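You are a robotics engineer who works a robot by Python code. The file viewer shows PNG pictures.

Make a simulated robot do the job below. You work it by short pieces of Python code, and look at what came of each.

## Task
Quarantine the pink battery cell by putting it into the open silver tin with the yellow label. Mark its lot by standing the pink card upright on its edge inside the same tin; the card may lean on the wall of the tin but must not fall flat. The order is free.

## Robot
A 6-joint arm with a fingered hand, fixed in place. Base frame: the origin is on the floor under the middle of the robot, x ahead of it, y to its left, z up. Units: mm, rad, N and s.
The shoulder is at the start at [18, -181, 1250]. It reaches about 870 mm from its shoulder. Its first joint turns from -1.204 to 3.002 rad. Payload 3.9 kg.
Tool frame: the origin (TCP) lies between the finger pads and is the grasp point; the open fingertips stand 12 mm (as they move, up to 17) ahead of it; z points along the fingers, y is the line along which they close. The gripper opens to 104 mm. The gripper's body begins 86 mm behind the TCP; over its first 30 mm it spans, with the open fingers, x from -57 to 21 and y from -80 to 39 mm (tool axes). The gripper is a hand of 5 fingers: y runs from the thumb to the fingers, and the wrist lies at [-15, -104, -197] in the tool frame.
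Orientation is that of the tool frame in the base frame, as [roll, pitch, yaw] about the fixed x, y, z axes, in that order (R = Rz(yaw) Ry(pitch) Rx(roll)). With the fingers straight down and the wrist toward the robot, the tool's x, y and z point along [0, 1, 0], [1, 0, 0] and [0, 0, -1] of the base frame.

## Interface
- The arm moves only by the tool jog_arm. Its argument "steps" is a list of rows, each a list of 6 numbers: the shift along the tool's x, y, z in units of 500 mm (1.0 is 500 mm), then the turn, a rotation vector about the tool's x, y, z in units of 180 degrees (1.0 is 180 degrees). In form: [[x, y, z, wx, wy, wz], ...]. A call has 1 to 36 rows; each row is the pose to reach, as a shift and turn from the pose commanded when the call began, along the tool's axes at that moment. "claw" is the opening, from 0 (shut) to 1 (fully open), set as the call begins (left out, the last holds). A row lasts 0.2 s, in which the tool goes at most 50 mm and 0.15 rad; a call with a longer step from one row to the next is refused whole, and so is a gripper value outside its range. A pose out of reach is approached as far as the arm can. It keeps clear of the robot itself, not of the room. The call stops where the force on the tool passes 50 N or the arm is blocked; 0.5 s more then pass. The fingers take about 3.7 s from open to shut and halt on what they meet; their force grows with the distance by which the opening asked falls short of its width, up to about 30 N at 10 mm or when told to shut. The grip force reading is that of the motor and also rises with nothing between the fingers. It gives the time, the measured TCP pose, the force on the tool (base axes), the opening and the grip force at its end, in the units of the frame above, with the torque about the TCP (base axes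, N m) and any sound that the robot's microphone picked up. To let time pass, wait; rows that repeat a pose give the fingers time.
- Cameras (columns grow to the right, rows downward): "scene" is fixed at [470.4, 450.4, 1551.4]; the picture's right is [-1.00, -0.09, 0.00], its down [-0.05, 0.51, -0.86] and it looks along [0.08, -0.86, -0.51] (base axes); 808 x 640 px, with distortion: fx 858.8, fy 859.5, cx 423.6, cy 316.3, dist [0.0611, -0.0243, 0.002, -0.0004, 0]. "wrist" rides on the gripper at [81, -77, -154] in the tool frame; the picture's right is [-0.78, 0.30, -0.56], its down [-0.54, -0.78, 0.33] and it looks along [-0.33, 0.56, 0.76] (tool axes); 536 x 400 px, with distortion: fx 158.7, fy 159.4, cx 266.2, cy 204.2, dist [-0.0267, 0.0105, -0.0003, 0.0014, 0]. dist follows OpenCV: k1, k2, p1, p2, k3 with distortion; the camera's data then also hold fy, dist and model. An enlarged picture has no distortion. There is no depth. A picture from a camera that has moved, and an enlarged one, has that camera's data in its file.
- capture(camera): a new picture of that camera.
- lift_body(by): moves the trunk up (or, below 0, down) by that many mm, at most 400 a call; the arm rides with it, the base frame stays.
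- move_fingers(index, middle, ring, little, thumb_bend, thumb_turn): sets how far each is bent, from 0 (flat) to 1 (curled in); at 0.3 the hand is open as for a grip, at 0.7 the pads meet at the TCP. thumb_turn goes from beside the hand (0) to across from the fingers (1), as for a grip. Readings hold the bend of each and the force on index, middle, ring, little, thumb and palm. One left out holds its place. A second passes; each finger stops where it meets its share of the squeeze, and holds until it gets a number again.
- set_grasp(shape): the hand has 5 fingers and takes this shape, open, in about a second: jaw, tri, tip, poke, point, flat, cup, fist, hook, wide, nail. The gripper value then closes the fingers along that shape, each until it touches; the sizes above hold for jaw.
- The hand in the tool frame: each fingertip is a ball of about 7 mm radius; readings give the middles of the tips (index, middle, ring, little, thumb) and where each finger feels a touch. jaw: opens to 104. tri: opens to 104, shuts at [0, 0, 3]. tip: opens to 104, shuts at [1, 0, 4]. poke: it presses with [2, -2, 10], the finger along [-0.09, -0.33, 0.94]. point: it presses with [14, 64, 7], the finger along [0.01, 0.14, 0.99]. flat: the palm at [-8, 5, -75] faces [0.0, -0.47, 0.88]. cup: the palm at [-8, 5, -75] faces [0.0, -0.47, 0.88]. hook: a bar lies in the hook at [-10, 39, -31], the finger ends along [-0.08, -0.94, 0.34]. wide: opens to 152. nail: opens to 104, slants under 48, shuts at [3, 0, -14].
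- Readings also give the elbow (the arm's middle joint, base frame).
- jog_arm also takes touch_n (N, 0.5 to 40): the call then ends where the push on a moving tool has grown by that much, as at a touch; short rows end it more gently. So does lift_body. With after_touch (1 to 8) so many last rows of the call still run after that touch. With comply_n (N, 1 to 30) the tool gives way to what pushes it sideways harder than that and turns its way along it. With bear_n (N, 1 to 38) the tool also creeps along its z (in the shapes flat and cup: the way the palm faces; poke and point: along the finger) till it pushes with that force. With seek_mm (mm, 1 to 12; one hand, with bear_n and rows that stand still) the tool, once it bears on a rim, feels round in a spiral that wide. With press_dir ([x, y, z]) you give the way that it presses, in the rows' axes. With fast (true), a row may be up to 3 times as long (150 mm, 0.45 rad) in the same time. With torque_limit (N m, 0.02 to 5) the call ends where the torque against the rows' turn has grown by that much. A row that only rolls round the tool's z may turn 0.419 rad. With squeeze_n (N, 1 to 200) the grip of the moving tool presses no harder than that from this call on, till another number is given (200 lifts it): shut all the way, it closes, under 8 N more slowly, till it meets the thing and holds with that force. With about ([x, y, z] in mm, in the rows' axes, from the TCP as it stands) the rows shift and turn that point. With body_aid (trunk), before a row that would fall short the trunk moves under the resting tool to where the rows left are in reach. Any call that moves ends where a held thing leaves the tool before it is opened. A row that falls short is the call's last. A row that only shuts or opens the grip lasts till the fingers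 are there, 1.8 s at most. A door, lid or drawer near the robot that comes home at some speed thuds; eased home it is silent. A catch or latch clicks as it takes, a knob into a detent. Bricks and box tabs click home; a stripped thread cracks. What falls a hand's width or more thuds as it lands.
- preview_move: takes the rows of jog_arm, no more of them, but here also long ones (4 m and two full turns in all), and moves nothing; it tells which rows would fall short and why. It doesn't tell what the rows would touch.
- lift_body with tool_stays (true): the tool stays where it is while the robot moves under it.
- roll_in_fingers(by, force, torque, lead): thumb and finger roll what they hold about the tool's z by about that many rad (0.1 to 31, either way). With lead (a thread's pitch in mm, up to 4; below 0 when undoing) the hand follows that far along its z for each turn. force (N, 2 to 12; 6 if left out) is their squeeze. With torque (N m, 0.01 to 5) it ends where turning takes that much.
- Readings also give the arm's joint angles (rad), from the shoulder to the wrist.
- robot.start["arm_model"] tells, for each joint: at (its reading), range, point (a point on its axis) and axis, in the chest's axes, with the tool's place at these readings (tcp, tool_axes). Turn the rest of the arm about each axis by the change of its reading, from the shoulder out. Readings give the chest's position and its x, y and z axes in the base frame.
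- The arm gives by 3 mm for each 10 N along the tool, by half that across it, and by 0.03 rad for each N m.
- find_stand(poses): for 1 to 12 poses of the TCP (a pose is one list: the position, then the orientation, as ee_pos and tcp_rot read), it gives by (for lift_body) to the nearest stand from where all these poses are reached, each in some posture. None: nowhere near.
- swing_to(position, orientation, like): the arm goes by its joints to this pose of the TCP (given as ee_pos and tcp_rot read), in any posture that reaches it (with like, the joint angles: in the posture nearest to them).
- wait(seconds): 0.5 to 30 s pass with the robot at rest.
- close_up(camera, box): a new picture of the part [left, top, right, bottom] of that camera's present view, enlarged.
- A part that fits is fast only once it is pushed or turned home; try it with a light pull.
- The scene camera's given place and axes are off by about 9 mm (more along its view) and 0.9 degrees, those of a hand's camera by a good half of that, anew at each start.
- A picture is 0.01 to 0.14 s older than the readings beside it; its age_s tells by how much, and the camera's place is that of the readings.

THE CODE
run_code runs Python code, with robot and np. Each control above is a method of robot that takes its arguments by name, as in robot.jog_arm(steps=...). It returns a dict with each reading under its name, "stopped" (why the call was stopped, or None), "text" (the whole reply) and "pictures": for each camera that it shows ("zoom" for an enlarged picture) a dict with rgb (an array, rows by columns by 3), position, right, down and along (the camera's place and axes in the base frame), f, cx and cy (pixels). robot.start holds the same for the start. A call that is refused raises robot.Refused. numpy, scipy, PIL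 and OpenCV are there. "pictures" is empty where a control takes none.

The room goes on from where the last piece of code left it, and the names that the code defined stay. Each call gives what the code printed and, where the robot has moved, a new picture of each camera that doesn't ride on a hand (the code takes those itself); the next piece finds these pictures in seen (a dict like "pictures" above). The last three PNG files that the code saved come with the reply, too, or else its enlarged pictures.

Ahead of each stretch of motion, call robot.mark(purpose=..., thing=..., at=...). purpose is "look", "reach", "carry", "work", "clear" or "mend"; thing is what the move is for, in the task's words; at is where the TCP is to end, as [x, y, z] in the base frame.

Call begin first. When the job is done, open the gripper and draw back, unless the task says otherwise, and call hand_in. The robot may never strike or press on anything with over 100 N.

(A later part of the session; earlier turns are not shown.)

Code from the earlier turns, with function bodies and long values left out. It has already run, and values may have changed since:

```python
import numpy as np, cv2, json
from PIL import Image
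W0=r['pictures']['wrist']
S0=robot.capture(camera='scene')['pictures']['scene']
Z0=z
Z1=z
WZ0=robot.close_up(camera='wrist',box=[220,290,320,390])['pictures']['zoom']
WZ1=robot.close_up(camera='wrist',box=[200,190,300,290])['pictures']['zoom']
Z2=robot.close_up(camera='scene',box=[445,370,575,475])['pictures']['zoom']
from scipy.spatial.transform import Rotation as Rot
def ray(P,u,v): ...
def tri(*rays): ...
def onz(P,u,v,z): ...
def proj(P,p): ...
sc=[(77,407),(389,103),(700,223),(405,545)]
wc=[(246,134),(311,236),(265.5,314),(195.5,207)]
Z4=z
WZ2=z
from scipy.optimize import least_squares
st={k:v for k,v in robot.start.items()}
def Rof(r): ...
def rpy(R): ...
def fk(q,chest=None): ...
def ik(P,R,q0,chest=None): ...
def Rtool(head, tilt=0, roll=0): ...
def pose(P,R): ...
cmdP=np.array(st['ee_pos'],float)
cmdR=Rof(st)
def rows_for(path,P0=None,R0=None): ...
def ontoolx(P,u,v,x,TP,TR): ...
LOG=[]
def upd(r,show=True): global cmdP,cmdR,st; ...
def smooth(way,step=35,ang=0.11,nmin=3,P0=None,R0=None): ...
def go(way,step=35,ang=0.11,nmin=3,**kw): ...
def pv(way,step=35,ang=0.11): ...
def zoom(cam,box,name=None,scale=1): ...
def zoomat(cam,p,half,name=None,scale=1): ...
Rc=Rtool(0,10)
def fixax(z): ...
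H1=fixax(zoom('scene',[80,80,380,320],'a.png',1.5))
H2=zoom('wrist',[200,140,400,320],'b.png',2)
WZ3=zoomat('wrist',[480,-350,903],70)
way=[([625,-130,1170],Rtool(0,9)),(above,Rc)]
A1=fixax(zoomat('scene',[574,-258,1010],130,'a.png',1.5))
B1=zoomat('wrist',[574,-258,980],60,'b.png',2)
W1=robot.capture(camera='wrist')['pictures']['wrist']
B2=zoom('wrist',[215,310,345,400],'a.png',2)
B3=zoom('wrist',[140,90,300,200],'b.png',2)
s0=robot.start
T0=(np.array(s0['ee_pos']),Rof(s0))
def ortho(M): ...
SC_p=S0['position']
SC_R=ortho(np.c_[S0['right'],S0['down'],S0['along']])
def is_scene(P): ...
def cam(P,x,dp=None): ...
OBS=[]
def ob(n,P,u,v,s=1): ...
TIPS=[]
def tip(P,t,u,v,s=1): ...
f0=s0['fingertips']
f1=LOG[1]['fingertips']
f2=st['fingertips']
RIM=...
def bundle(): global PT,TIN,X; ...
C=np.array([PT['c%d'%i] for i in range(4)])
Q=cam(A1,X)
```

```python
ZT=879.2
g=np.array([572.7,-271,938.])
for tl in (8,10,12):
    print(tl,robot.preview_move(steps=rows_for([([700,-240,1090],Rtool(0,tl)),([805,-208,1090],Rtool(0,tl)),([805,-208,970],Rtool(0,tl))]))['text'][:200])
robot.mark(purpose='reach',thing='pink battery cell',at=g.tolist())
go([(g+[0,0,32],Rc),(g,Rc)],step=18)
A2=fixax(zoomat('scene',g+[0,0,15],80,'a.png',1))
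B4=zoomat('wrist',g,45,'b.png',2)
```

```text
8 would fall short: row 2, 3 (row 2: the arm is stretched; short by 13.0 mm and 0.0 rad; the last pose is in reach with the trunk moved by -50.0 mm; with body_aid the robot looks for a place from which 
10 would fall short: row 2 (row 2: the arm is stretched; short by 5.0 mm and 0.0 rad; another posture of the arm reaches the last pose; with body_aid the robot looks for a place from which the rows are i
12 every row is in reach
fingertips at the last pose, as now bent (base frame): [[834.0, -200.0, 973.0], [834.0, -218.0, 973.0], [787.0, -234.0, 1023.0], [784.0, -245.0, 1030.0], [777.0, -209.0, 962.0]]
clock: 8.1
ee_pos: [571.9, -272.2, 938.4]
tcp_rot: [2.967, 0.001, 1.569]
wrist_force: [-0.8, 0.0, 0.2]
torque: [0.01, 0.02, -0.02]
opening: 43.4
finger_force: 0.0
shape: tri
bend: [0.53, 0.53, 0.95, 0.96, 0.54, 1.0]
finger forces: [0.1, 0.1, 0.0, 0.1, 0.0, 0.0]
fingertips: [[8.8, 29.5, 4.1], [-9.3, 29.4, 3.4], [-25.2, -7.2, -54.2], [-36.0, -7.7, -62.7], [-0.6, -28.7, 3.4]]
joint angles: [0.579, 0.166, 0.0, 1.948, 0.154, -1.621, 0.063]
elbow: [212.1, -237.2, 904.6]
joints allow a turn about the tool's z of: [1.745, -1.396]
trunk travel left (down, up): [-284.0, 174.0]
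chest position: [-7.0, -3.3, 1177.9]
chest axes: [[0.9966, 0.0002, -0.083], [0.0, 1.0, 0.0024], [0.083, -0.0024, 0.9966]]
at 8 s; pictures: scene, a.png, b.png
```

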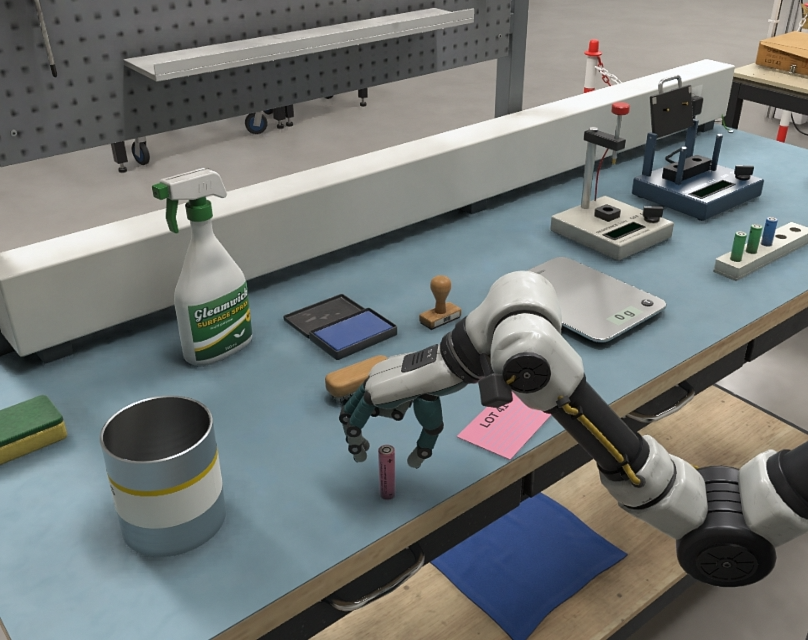

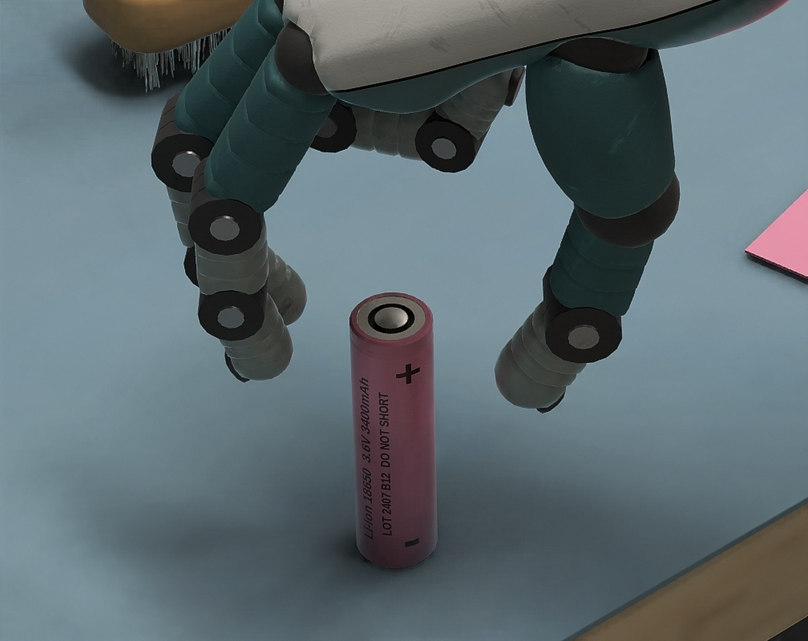

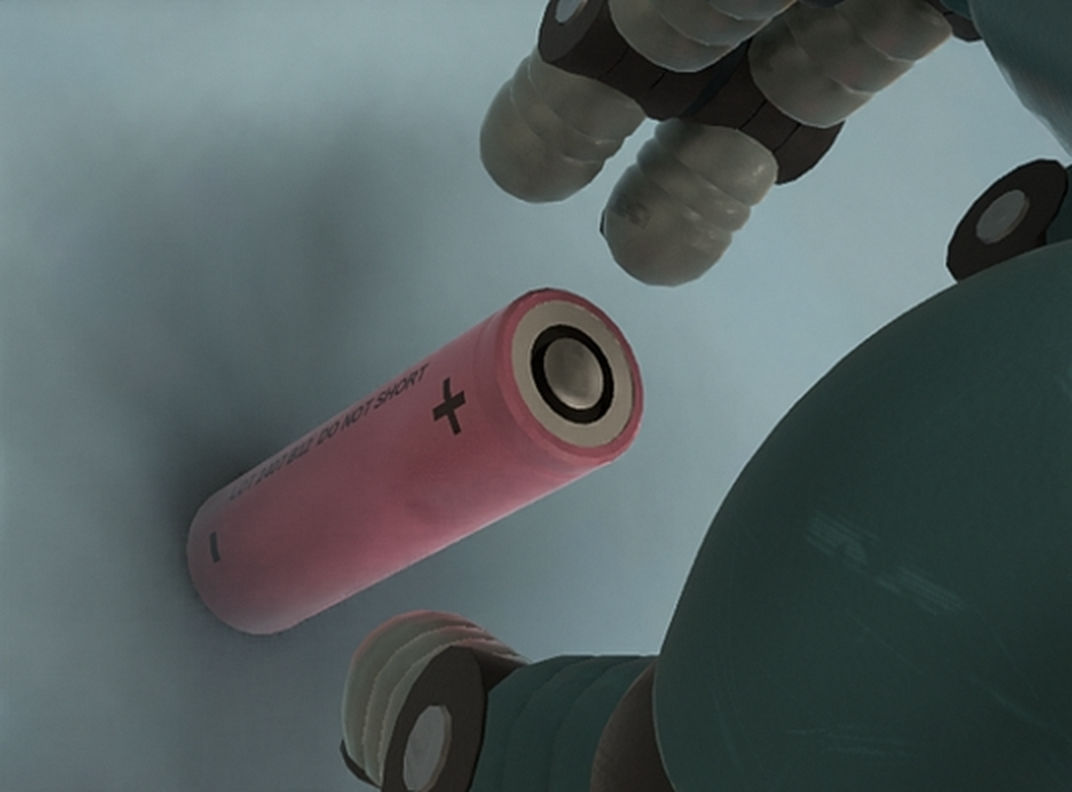

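```python
f3=st['fingertips']
ob('cell',B4,572,374,2);tip(B4,f3[0],538,143,2);tip(B4,f3[1],664,228,2)
tip(A2,f3[0],261,349);tip(A2,f3[4],529,375);tip(A2,f3[1],277,298)
bundle()
print(cmdR.T@(PT['cell']-cmdP))
p=tri(ray(cam(A2,X),391,318),ray(cam(B4,X),285.8,186.8));print(p,cmdR.T@(p[0]-cmdP))
```

```text
rms 0.4832877531260034 max 1.653903954877336
[-4.57  4.64  3.72] [-0.45 -0.18 -0.14] [ 3.3  -1.15  2.65] [-0.4  -0.15  0.24]
tin [ 800.92 -213.57 1004.61   54.98]
c0 [ 503.09 -379.39  881.16]
c1 [ 441.38 -490.47  881.16]
c2 [ 375.4  -453.22  881.16]
c3 [ 436.82 -342.88  881.19]
cell [ 574.82 -271.74  944.04]
corner [814.96  34.32 879.95]
mk [ 537.01 -512.45  887.11]
[ 0.46  3.86 -5.05]
(array([ 575.  , -272.74,  943.41]), [0.363417941845718, 0.3634179418457864]) [-0.54  3.93 -4.4 ]
at 8 s; pictures: none, as the robot has not moved
```

```python
g2=cmdP+[0.7,0,-1.5]
robot.mark(purpose='reach',thing='pink battery cell',at=g2.tolist())
r=upd(robot.jog_arm(steps=rows_for([(g2,cmdR)]*2),claw=0,squeeze_n=8))
A3=fixax(zoomat('scene',g+[0,0,25],90,'a.png',1.5))
B5=zoomat('wrist',g,45,'b.png',2)
```

```text
clock: 8.9
ee_pos: [573.8, -271.8, 937.3]
tcp_rot: [2.967, 0.001, 1.569]
wrist_force: [0.1, 0.1, 0.8]
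torque: [-0.01, 0.02, 0.02]
opening: 23.4
finger_force: 0.0
shape: tri
bend: [0.62, 0.62, 0.95, 0.96, 0.6, 1.0]
finger forces: [0.0, 0.0, 0.0, 0.0, 0.1, 0.1]
fingertips: [[9.8, 17.5, 3.9], [-9.3, 17.0, 4.2], [-25.2, -7.2, -54.2], [-36.0, -7.7, -62.7], [-0.4, -19.3, 2.0]]
joint angles: [0.578, 0.164, 0.0, 1.943, 0.152, -1.616, 0.061]
elbow: [213.3, -234.7, 901.0]
joints allow a turn about the tool's z of: [1.745, -1.396]
trunk travel left (down, up): [-284.0, 174.0]
chest position: [-7.0, -3.2, 1177.9]
chest axes: [[0.9966, 0.0002, -0.083], [0.0, 1.0, 0.0024], [0.083, -0.0024, 0.9966]]
at 9 s; pictures: scene, a.png, b.png
```

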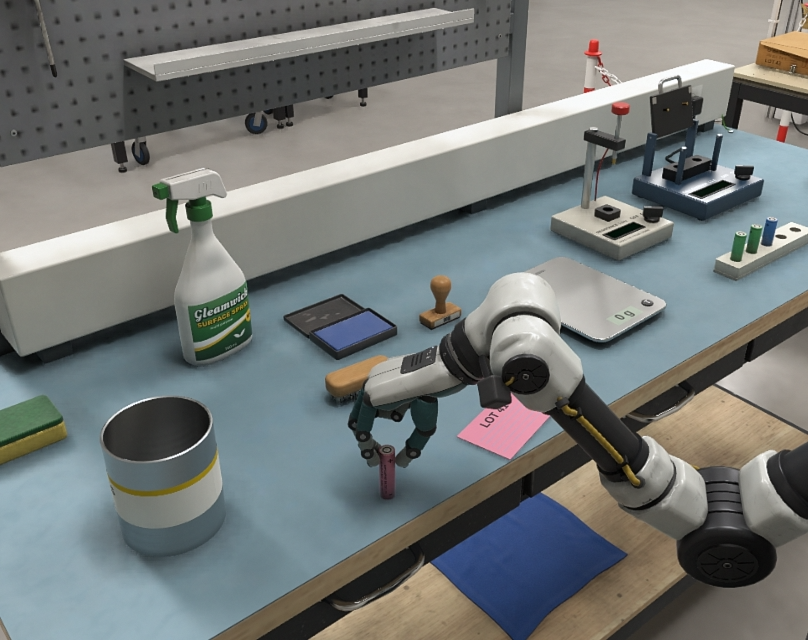

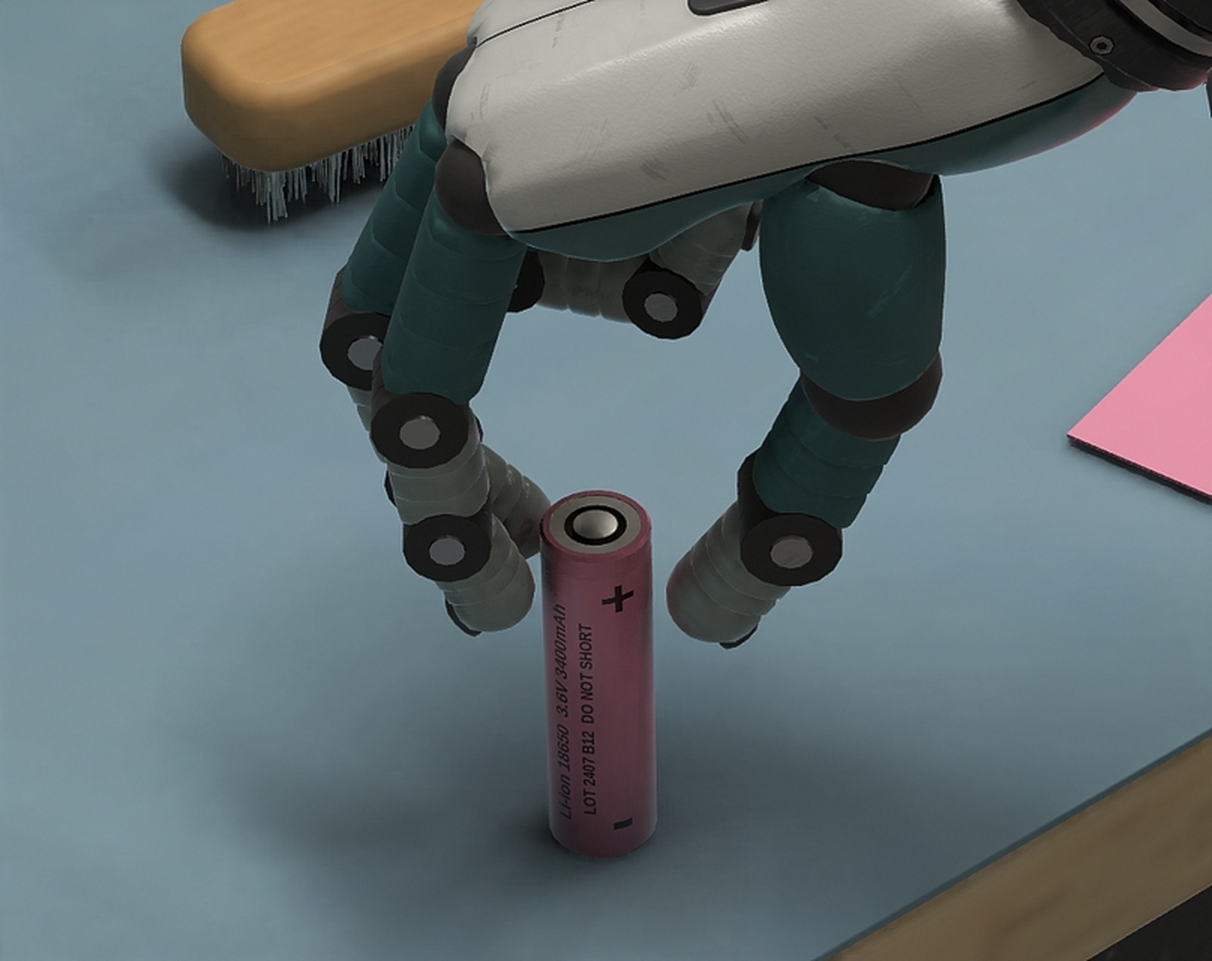

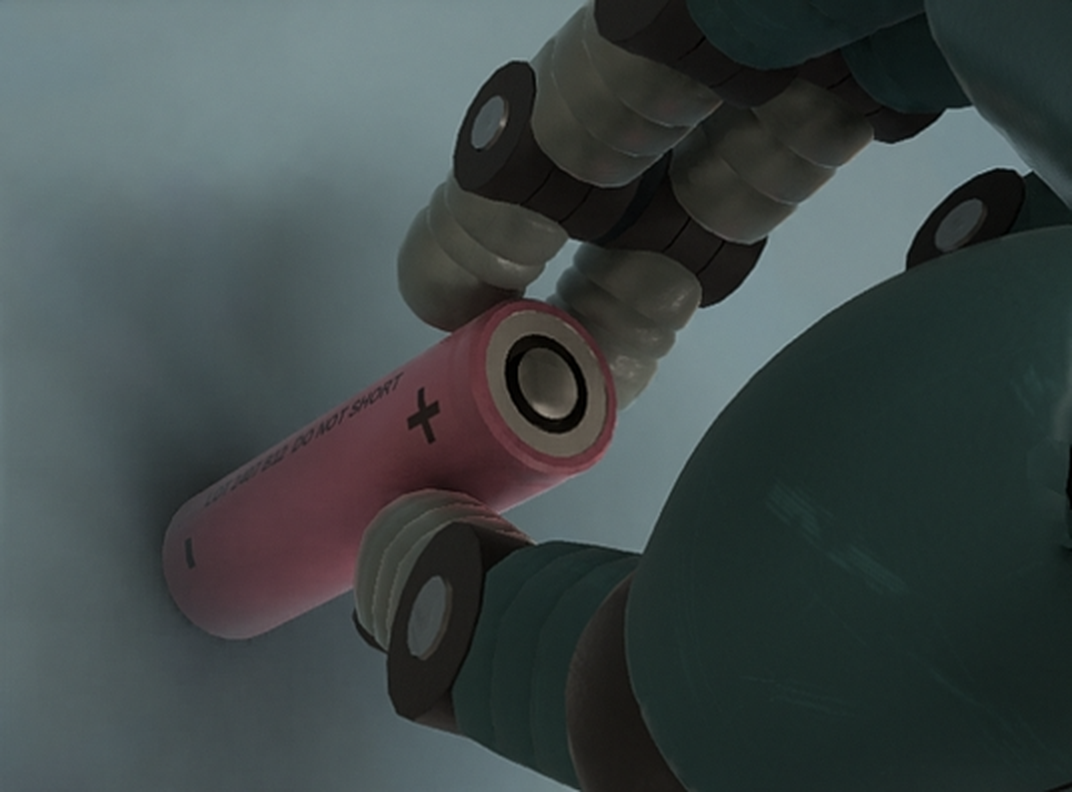

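```python
r=upd(robot.wait(seconds=0.7))
A3=fixax(zoomat('scene',g+[0,0,25],90,'a.png',1.5))
B5=zoomat('wrist',g,45,'b.png',2)
```

```text
clock: 9.9
ee_pos: [573.8, -271.9, 937.1]
tcp_rot: [2.969, 0.001, 1.569]
wrist_force: [-0.6, 0.9, -0.4]
mean force: [-0.07, 0.21, 0.16]
torque: [0.02, -0.01, 0.03]
opening: 12.6
finger_force: 7.9
shape: tri
bend: [0.66, 0.67, 0.97, 0.98, 0.64, 1.0]
finger forces: [3.0, 3.4, 0.1, 0.1, 6.2, 0.0]
fingertips: [[9.2, 12.0, 4.3], [-9.0, 11.1, 3.0], [-24.7, -7.0, -58.7], [-36.0, -8.0, -64.7], [0.2, -14.6, 2.3]]
touch: [[5.9, 7.4, 2.7], [-6.2, 6.5, 2.8], -, -, [-0.1, -9.0, 2.9]]
joint angles: [0.578, 0.164, 0.0, 1.943, 0.152, -1.616, 0.061]
elbow: [213.3, -234.7, 901.0]
trunk travel left (down, up): [-284.0, 174.0]
chest position: [-6.9, -3.3, 1177.8]
chest axes: [[0.9965, 0.0002, -0.0831], [0.0, 1.0, 0.0024], [0.0831, -0.0024, 0.9965]]
at 10 s; pictures: scene, a.png, b.png
```

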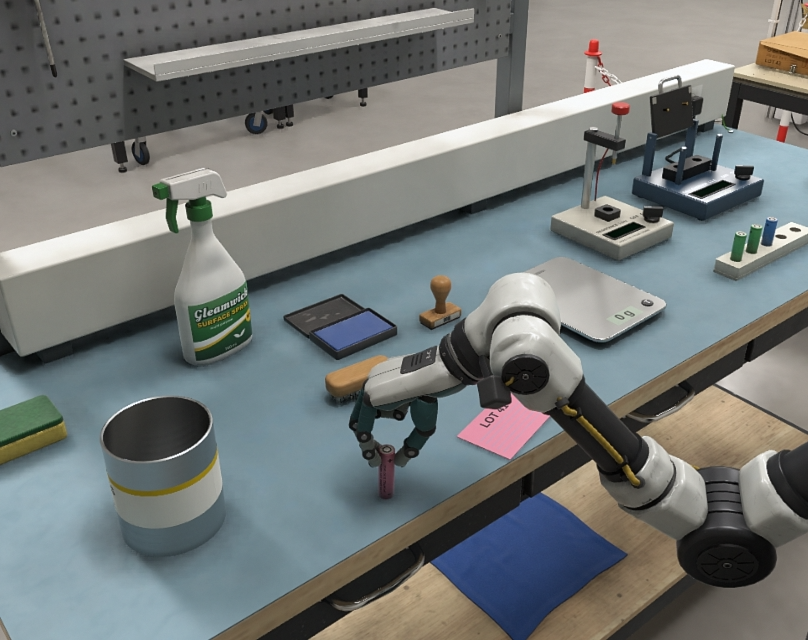

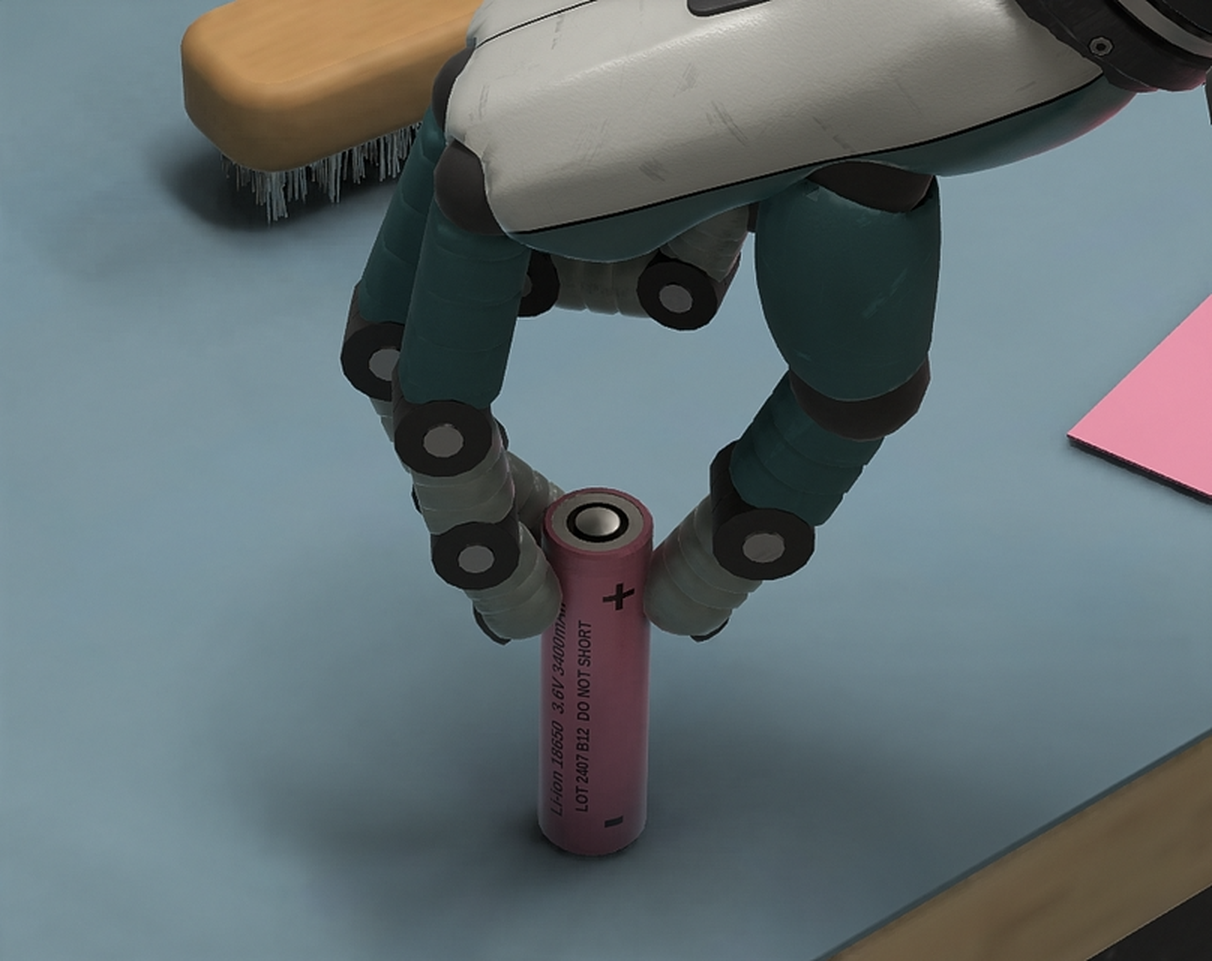

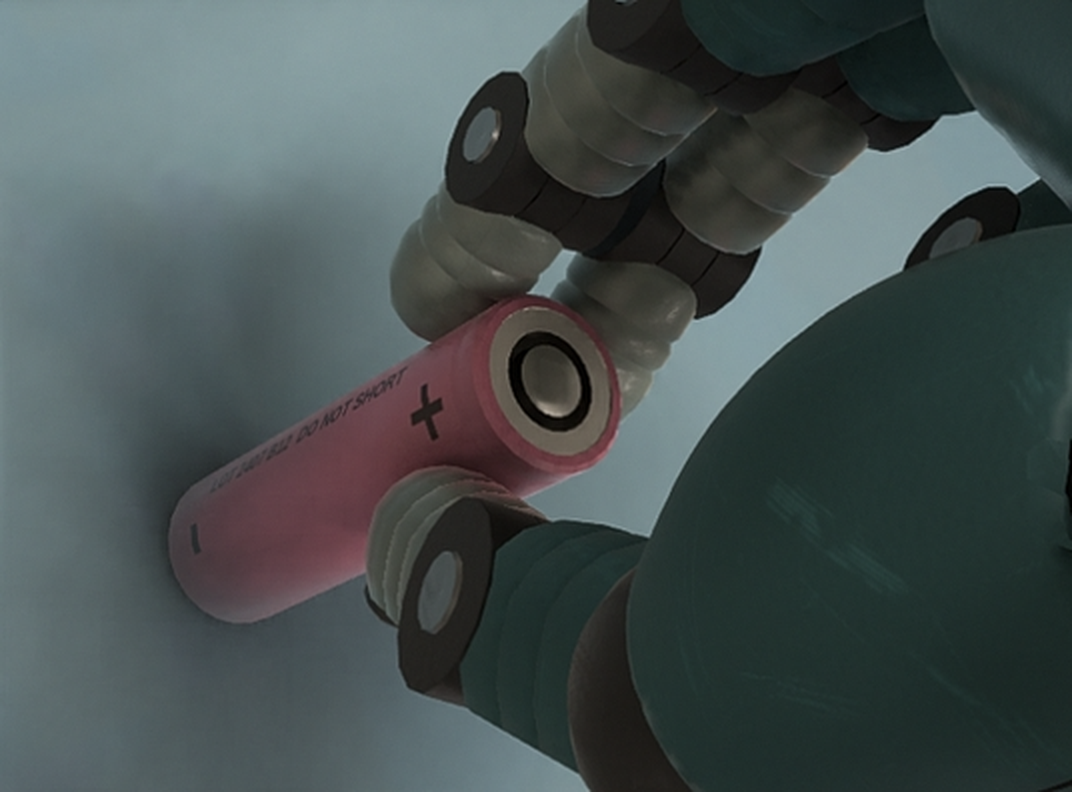

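```python
Q=cam(A3,X);J={}
for n,(u,v,x) in dict(idip=(475,559,17),ipip=(443,440,19),imcp=(478,190,11),mpip=(386,364,-1),mdip=(455,497,-2),tIP=(763,548,9),tmcp=(860,380,0),tmid=(848,275,0),tbase=(868,175,0),rpip=(515,290,-22),rdip=(677,299,-19)).items():
    J[n]=ontoolx(Q,u/1.5,v/1.5,x,A3['TP'],A3['TR']);print(n,J[n])
print('mm/px',np.linalg.norm(cmdP-SC_p)/A3['f']/1.5)
def sx(n,x): return np.r_[x,J[n][1:]]
ft=np.array(st['fingertips'])
caps=[(ft[0],sx('idip',9.5),7.5,8),(sx('idip',9.5),sx('ipip',10),8,9.5),(sx('ipip',10),sx('imcp',11),9.5,11),
(ft[1],sx('mdip',-9),7.5,8),(sx('mdip',-9),sx('mpip',-9.5),8,9.5),(sx('mpip',-9.5),np.array([-10,33,-76.]),9.5,11),
(ft[4],sx('tIP',0),8,9.5),(sx('tIP',0),sx('tmcp',0),9.5,12),(sx('tmcp',0),sx('tmid',0),12,16),(sx('tmid',0),sx('tbase',0),16,13),
(sx('rpip',-29),sx('rdip',-27),9,8),(sx('rpip',-29),np.array([-30,29,-78.]),9,11),(np.array([-44,15,-48.]),np.array([-40,-5,-48.]),9,8),(np.array([-44,15,-48.]),np.array([-48,20,-83.]),9,11)]
SP=np.array([np.r_[a+(b-a)*t,r1+(r2-r1)*t] for a,b,r1,r2 in caps for t in np.linspace(0,1,9)])
RI=52.0
def clear_tin(P,R,SP=SP):
    c=P+SP[:,:3]@R.T;rad=np.linalg.norm(c[:,:2]-TIN[:2],axis=1);h=np.maximum(c[:,2]-TIN[2],0)
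    d=np.where(h>0,np.hypot(np.maximum(RI-rad,0),h),RI-rad)-SP[:,3];return d.min()
from scipy.optimize import minimize
for tl in (6,8,10,12):
  for dep in (25,30,35,40,45,50,55,60,65):
    s=minimize(lambda x:-clear_tin(np.r_[x,TIN[2]-dep],Rtool(0,tl)),TIN[:2]+[8,5],method='Nelder-Mead',options=dict(initial_simplex=TIN[:2]+np.array([[8,5],[11,5],[8,8]])))
    print(tl,dep,s.x,round(-s.fun,1))
pin=np.array([onz(cam(Z1,X),*p,TIN[2]) for p in [(177,196),(532,138),(400,59),(310,273),(206,132),(495,208)]]);print(np.linalg.norm(pin[:,:2]-TIN[:2],axis=1))
way=[(cmdP+[2,0,50],Rc),([660,-245,1075],Rtool(0,11)),([809,-208,1080],Rtool(0,12))]
pv(way)
```

```text
idip [17.   19.77 -9.06]
ipip [ 19.    28.06 -33.61]
imcp [ 11.    29.81 -77.32]
mpip [ -1.    40.06 -29.98]
mdip [-2.   25.38 -4.64]
tIP [  9.   -25.22 -16.13]
tmcp [  0.   -34.93 -46.47]
tmid [  0.   -29.45 -66.63]
tbase [  0.   -29.13 -86.59]
rpip [-22.    22.44 -33.22]
rdip [-19.    -3.84 -40.3 ]
mm/px 0.16466756299595364
6 25 [ 801.46 -208.91] 7.5
6 30 [ 801.67 -208.84] 5.3
6 35 [ 802.65 -208.86] 3.8
6 40 [ 803.5  -208.96] 2.9
6 45 [ 803.69 -208.62] 2.8
6 50 [ 803.91 -207.62] 2.7
6 55 [ 804.12 -206.68] 2.5
6 60 [ 804.33 -205.8 ] 2.4
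6 65 [ 804.5  -204.94] 2.2
8 25 [ 803.28 -208.94] 7.4
8 30 [ 803.51 -208.91] 5.1
8 35 [ 804.3 -208.9] 3.3
8 40 [ 804.92 -208.97] 2.7
8 45 [ 805.08 -209.04] 2.5
8 50 [ 805.36 -208.21] 2.4
8 55 [ 805.64 -207.35] 2.2
8 60 [ 805.92 -206.55] 1.9
8 65 [ 806.08 -205.71] 1.8
10 25 [ 805.14 -208.91] 7.3
10 30 [ 805.52 -208.88] 4.9
10 35 [ 805.94 -208.94] 3.0
10 40 [ 806.32 -209.  ] 2.6
10 45 [ 806.56 -209.06] 2.3
10 50 [ 806.88 -208.6 ] 2.0
10 55 [ 807.21 -208.01] 1.8
10 60 [ 807.56 -207.28] 1.5
10 65 [ 807.68 -206.43] 1.4
12 25 [ 806.93 -208.94] 6.9
12 30 [ 807.51 -208.93] 4.6
12 35 [ 807.57 -208.97] 2.9
12 40 [ 807.77 -209.01] 2.4
12 45 [ 808.11 -209.07] 2.1
12 50 [ 808.47 -209.01] 1.7
12 55 [ 808.87 -208.59] 1.4
12 60 [ 809.18 -207.94] 1.1
12 65 [ 809.38 -207.17] 1.0
[52.03 51.48 51.98 51.27 52.26 51.35]
12 every row is in reach
fingertips at the last pose, as now bent (base frame): [[821.0, -199.0, 1079.0], [820.0, -217.0, 1079.0], [789.0, -233.0, 1137.0], [787.0, -244.0, 1142.0], [795.0, -208.0, 1076.0]]
at 10 s; pictures: scene
```

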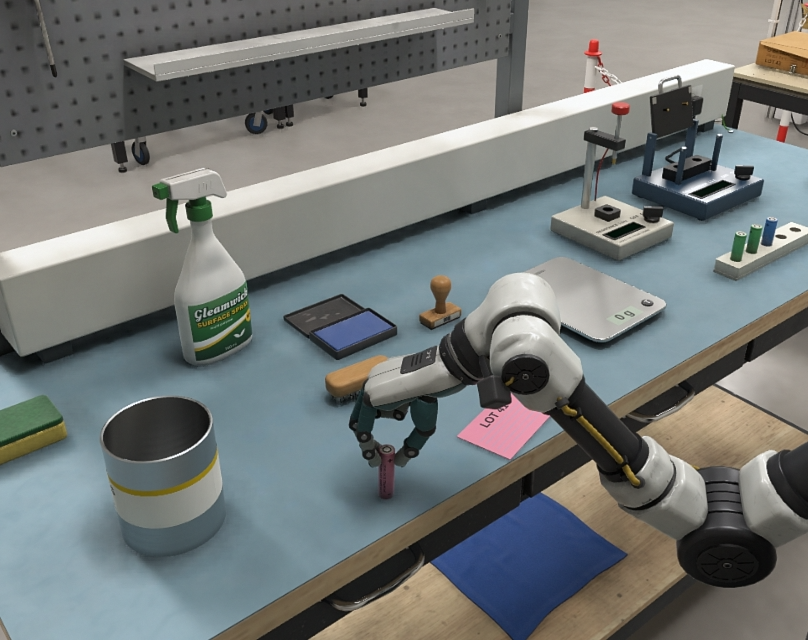

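```python
robot.mark(purpose='carry',thing='pink battery cell',at=[807,-208,950])
way=[(cmdP+[2,0,45],Rc),([660,-245,1072],Rtool(0,11)),([790,-212,1082],Rtool(0,12)),([806,-209,1050],Rtool(0,11.5))]
pv(way,step=28)
go(way,step=28)
A4=fixax(zoomat('scene',[800,-213,1030],130,'a.png',1.5))
B6=zoomat('wrist',[800,-213,1010],70,'b.png',2)
```

```text
15 every row is in reach
fingertips at the last pose, as now bent (base frame): [[818.0, -200.0, 1049.0], [817.0, -218.0, 1049.0], [787.0, -234.0, 1107.0], [785.0, -245.0, 1113.0], [792.0, -209.0, 1046.0]]
clock: 14.2
ee_pos: [805.9, -209.2, 1050.1]
tcp_rot: [2.942, -0.005, 1.573]
wrist_force: [0.7, 0.1, -0.1]
torque: [-0.01, 0.01, 0.01]
opening: 13.0
finger_force: 8.3
shape: tri
bend: [0.67, 0.67, 1.0, 1.0, 0.64, 1.0]
finger forces: [3.3, 3.5, 0.1, 0.0, 6.6, 0.1]
fingertips: [[8.3, 11.6, 3.5], [-9.0, 11.1, 3.0], [-25.5, -3.6, -64.9], [-37.6, -6.1, -71.4], [0.2, -14.6, 2.3]]
touch: [[5.6, 6.7, 3.0], [-5.2, 6.7, 3.5], -, -, [0.4, -8.4, 2.5]]
joint angles: [1.504, -0.033, 0.0, 0.475, -0.03, -1.051, 0.033]
elbow: [362.0, -172.1, 1157.1]
joints allow a turn about the tool's z of: [0.349, -0.175]
trunk travel left (down, up): [-284.0, 174.0]
chest position: [-4.5, -2.9, 1177.7]
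chest axes: [[0.9964, 0.0002, -0.0844], [0.0, 1.0, 0.0019], [0.0844, -0.0019, 0.9964]]
at 14 s; pictures: scene, a.png, b.png
```

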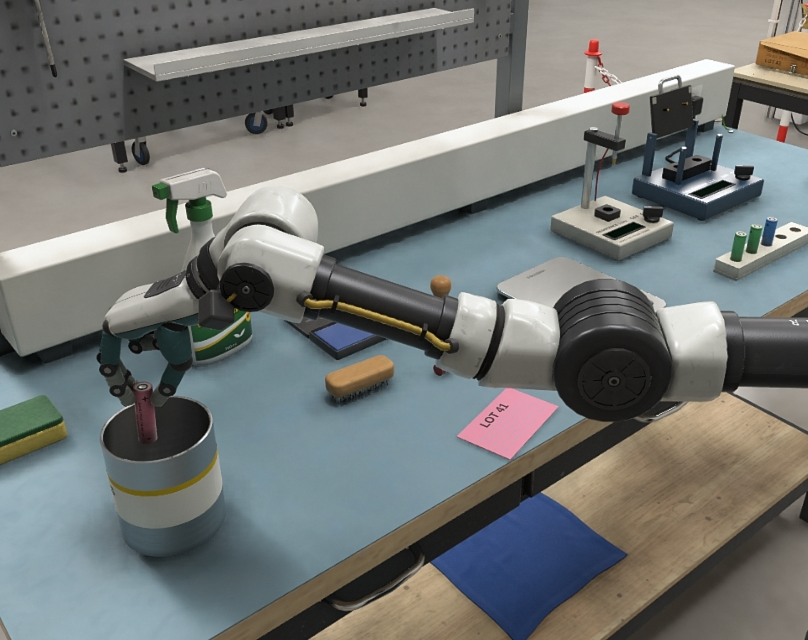

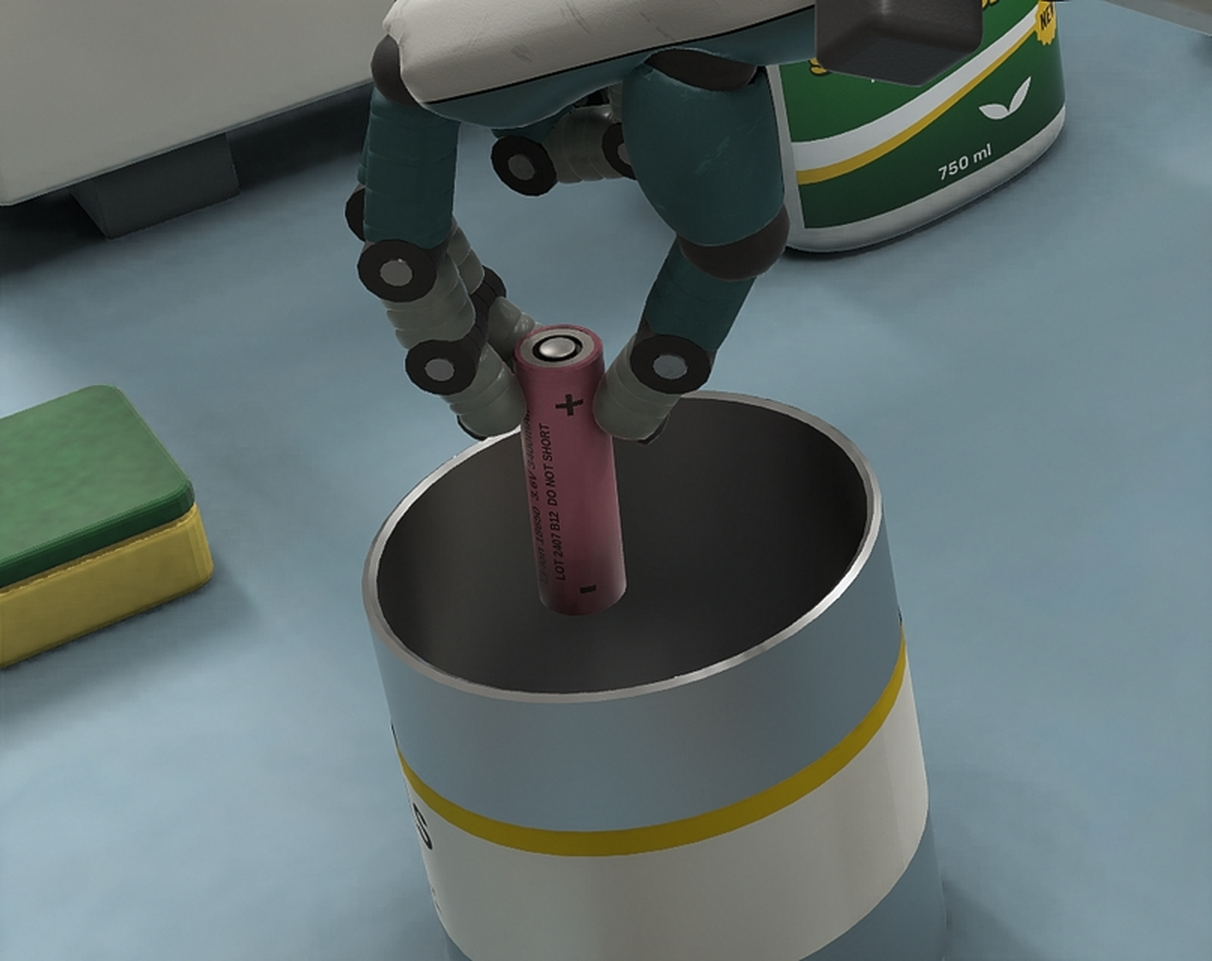

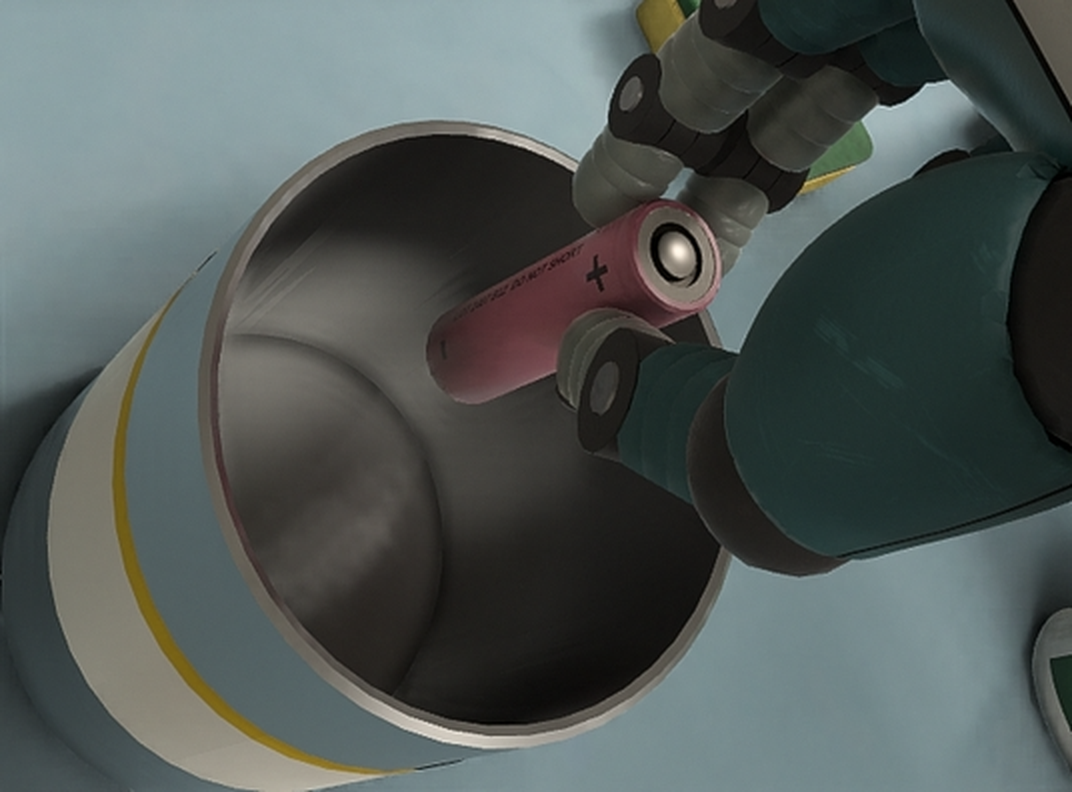

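```python
RIM+=[(B6,p[0]/2,p[1]/2) for p in [(440,121),(330,150),(245,226),(198,400),(225,540),(300,662),(400,731),(500,750),(620,721),(700,635),(540,143)]]
ob('cell2',A4,558,348,1.5);ob('cell2',B6,675,255,2)
tip(A4,st['fingertips'][0],490,403,1.5);tip(A4,st['fingertips'][4],630,403,1.5)
bundle()
def circ(pts):
    A=np.c_[2*pts[:,:2],np.ones(len(pts))];s=np.linalg.lstsq(A,(pts[:,:2]**2).sum(1),rcond=None)[0]
    return s[:2],np.sqrt(s[2]+s[0]**2+s[1]**2)
Q=cam(B6,X)
print('inner',circ(np.array([onz(Q,p[0]/2,p[1]/2,TIN[2]) for p in [(440,135),(330,166),(255,245),(217,400),(245,535),(310,640),(400,700),(500,724),(620,694),(690,615),(540,156)]])))
for z in (880,883,886,890):
    pts=np.array([onz(Q,p[0]/2,p[1]/2,z) for p in [(240,334),(330,358),(400,420),(440,520),(430,630),(400,695)]]);print(z,np.linalg.norm(pts[:,:2]-TIN[:2],axis=1))
print('cell top tool',cmdR.T@(PT['cell2']-cmdP))
b=tri(ray(cam(A4,X),583/1.5,590/1.5),ray(Q,463/2,360/2));print(b,b[0]-PT['cell2'])
Q=cam(A4,X)
for n,(u,v,x) in dict(idip=(439,368,17),ipip=(396,271,19),tIP=(671,364,9),tmcp=(732,232,0),rpip=(519,166,-22)).items():
    print(n,ontoolx(Q,u/1.5,v/1.5,x,A4['TP'],A4['TR']))
print('mpip back',ontoolx(Q,346/1.5,212/1.5,-9,A4['TP'],A4['TR']),ontoolx(Q,346/1.5,212/1.5,-1,A4['TP'],A4['TR']),'thumb back',ontoolx(Q,787/1.5,228/1.5,0,A4['TP'],A4['TR']),ontoolx(Q,779/1.5,150/1.5,0,A4['TP'],A4['TR']))
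for tl in (8,9,10):
    print(tl,robot.preview_move(steps=rows_for([([806,-209,z],Rtool(0,tl)) for z in (1000,980,960,940)]))['text'][:120])
```

```text
rms 0.4618705352322611 max 1.6686055802522048
[-5.    4.82  3.94] [-0.45 -0.22 -0.21] [ 3.48 -1.05  2.26] [-0.38 -0.2   0.17]
tin [ 800.98 -212.95 1004.61   55.01]
c0 [ 503.1  -379.71  881.04]
c1 [ 441.48 -490.99  881.04]
c2 [ 375.42 -453.84  881.03]
c3 [ 436.74 -343.29  881.06]
cell [ 574.8  -271.87  943.92]
cell2 [ 804.44 -207.29 1059.56]
corner [814.58  34.8  879.83]
mk [ 537.23 -513.1   886.76]
inner (array([ 801.16, -212.15]), np.float64(51.74610472595702))
880 [53.37 52.48 52.19 52.75 53.15 53.66]
883 [52.4  51.02 50.45 51.08 51.87 52.72]
886 [51.45 49.56 48.72 49.41 50.6  51.81]
890 [50.23 47.65 46.41 47.19 48.95 50.64]
cell top tool [ 1.96  0.45 -9.55]
(array([ 808.74, -205.64,  995.46]), [0.3570339949651651, 0.3570339949651392]) [  4.29   1.65 -64.1 ]
idip [17.   19.77 -9.94]
ipip [ 19.    28.25 -34.1 ]
tIP [  9.   -25.89 -17.61]
tmcp [  0.   -34.1  -47.68]
rpip [-22.    18.66 -35.74]
mpip back [ -9.    50.34 -24.01] [ -1.    47.   -30.34] thumb back [  0.   -45.39 -51.74] [  0.   -42.56 -70.62]
8 would fall short: row 1, 2, 3, 4 (row 1: the arm is stretched; short by 9.0 mm and 0.017 rad; the last pose is in reach 
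9 every row is in reach
fingertips at the last pose, as now bent (base frame): [[818.0, -200.0, 939.0], [817.0, -218.0, 93
10 every row is in reach
fingertips at the last pose, as now bent (base frame): [[818.0, -200.0, 940.0], [817.0, -218.0, 93
at 14 s; pictures: scene
```

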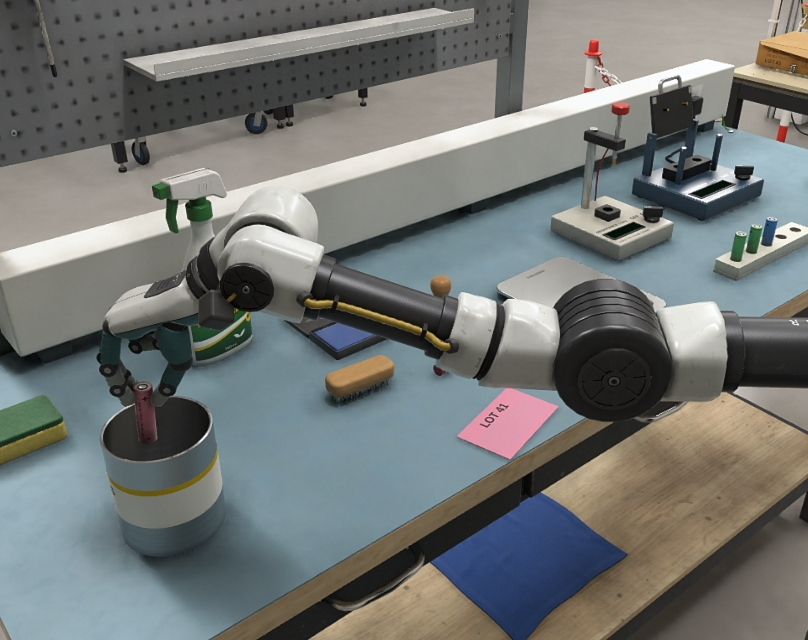

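```python
Rt=Rtool(0,9.7)
robot.mark(purpose='carry',thing='pink battery cell',at=[807,-207,939])
go([([805.7,-208.6,1000],Rt),([805.8,-208.6,966],Rt)],step=12,touch_n=2.5)
A5=fixax(zoomat('scene',[800,-213,1010],90,'a.png',1.5))
B7=zoomat('wrist',[800,-213,1000],90,'b.png',2)
```

```text
clock: 18.8
ee_pos: [803.6, -208.5, 965.4]
tcp_rot: [2.974, 0.003, 1.564]
wrist_force: [0.2, 0.5, -0.6]
torque: [0.02, 0.03, 0.0]
opening: 13.2
finger_force: 7.8
shape: tri
bend: [0.67, 0.68, 1.0, 1.0, 0.64, 1.0]
finger forces: [3.0, 3.6, 0.0, 0.1, 6.5, 0.0]
fingertips: [[8.7, 10.8, 3.3], [-8.9, 10.7, 2.6], [-25.5, -3.6, -64.9], [-37.6, -6.1, -71.4], [0.2, -14.6, 2.3]]
touch: [[6.3, 6.9, 2.4], [-6.2, 6.6, 3.3], -, -, [-0.8, -9.1, 2.8]]
joint angles: [1.405, -0.037, 0.0, 0.412, -0.052, -0.922, 0.051]
elbow: [357.4, -169.2, 1124.9]
joints allow a turn about the tool's z of: [0.349, 0.0]
trunk travel left (down, up): [-284.0, 174.0]
chest position: [-4.6, -2.9, 1177.6]
chest axes: [[0.9964, 0.0002, -0.0843], [0.0, 1.0, 0.002], [0.0843, -0.0019, 0.9964]]
at 19 s; pictures: scene, a.png, b.png
```

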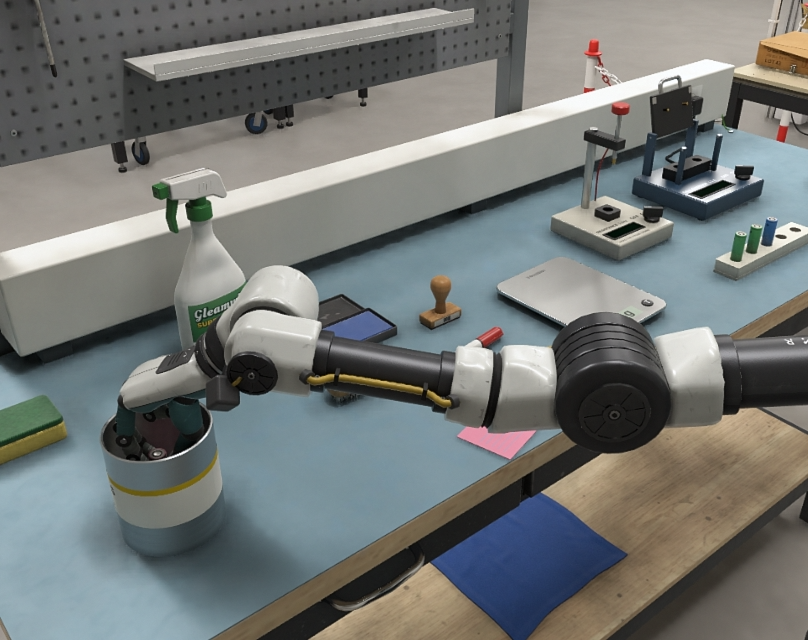

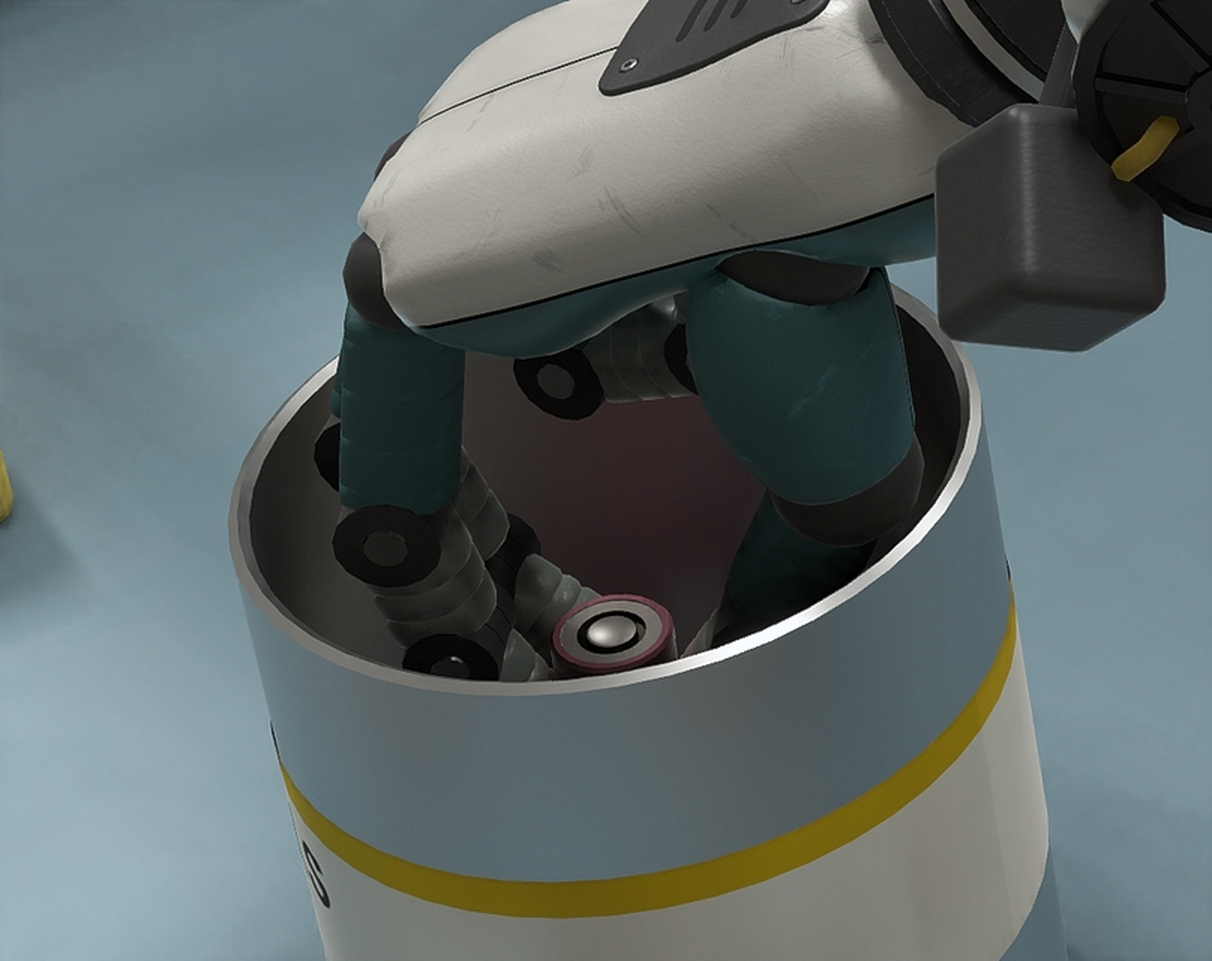

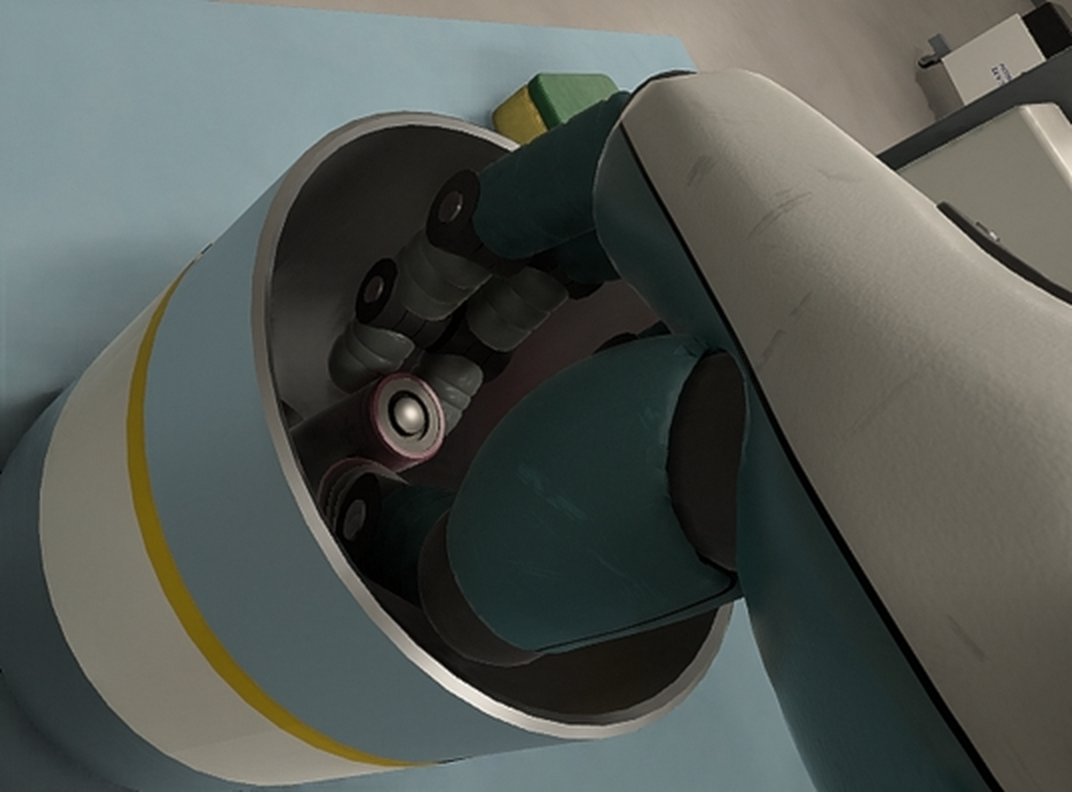

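```python
Rt=Rtool(0,10.5)
way=[([806,-208.2,955],Rt),([806.6,-207.3,935],Rt)]
pv(way,step=4)
go(way,step=4,touch_n=2)
A6=fixax(zoomat('scene',[800,-213,1010],90,'a.png',1.5))
B8=zoomat('wrist',[800,-213,1000],100,'b.png',2)
```

```text
10 every row is in reach
fingertips at the last pose, as now bent (base frame): [[820.0, -199.0, 935.0], [820.0, -217.0, 935.0], [792.0, -233.0, 999.0], [789.0, -245.0, 1005.0], [795.0, -208.0, 931.0]]
clock: 21.3
ee_pos: [808.0, -208.7, 940.3]
tcp_rot: [2.959, -0.001, 1.572]
wrist_force: [0.3, -0.7, 0.0]
torque: [0.0, 0.03, 0.0]
opening: 13.4
finger_force: 8.2
shape: tri
bend: [0.67, 0.68, 1.0, 1.0, 0.64, 1.0]
finger forces: [3.6, 3.8, 0.0, 0.1, 6.9, 0.0]
fingertips: [[8.7, 12.3, 3.1], [-8.9, 10.7, 2.6], [-25.5, -3.6, -64.9], [-37.6, -6.1, -71.4], [0.6, -14.7, 1.6]]
touch: [[6.0, 7.6, 2.7], [-6.5, 6.3, 2.9], -, -, [-0.9, -8.6, 3.0]]
joint angles: [1.449, -0.033, 0.0, 0.234, -0.042, -0.77, 0.045]
elbow: [364.0, -170.0, 1135.3]
joints allow a turn about the tool's z of: [0.349, 0.0]
trunk travel left (down, up): [-283.0, 175.0]
chest position: [-4.8, -2.8, 1178.0]
chest axes: [[0.9965, 0.0002, -0.0839], [0.0, 1.0, 0.0019], [0.0839, -0.0019, 0.9965]]
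stopped in row 10: the force on the tool changed by as much as was asked; the commanded pose now lies on the row's line, as far along as the tool got
at 21 s; pictures: scene, a.png, b.png
```

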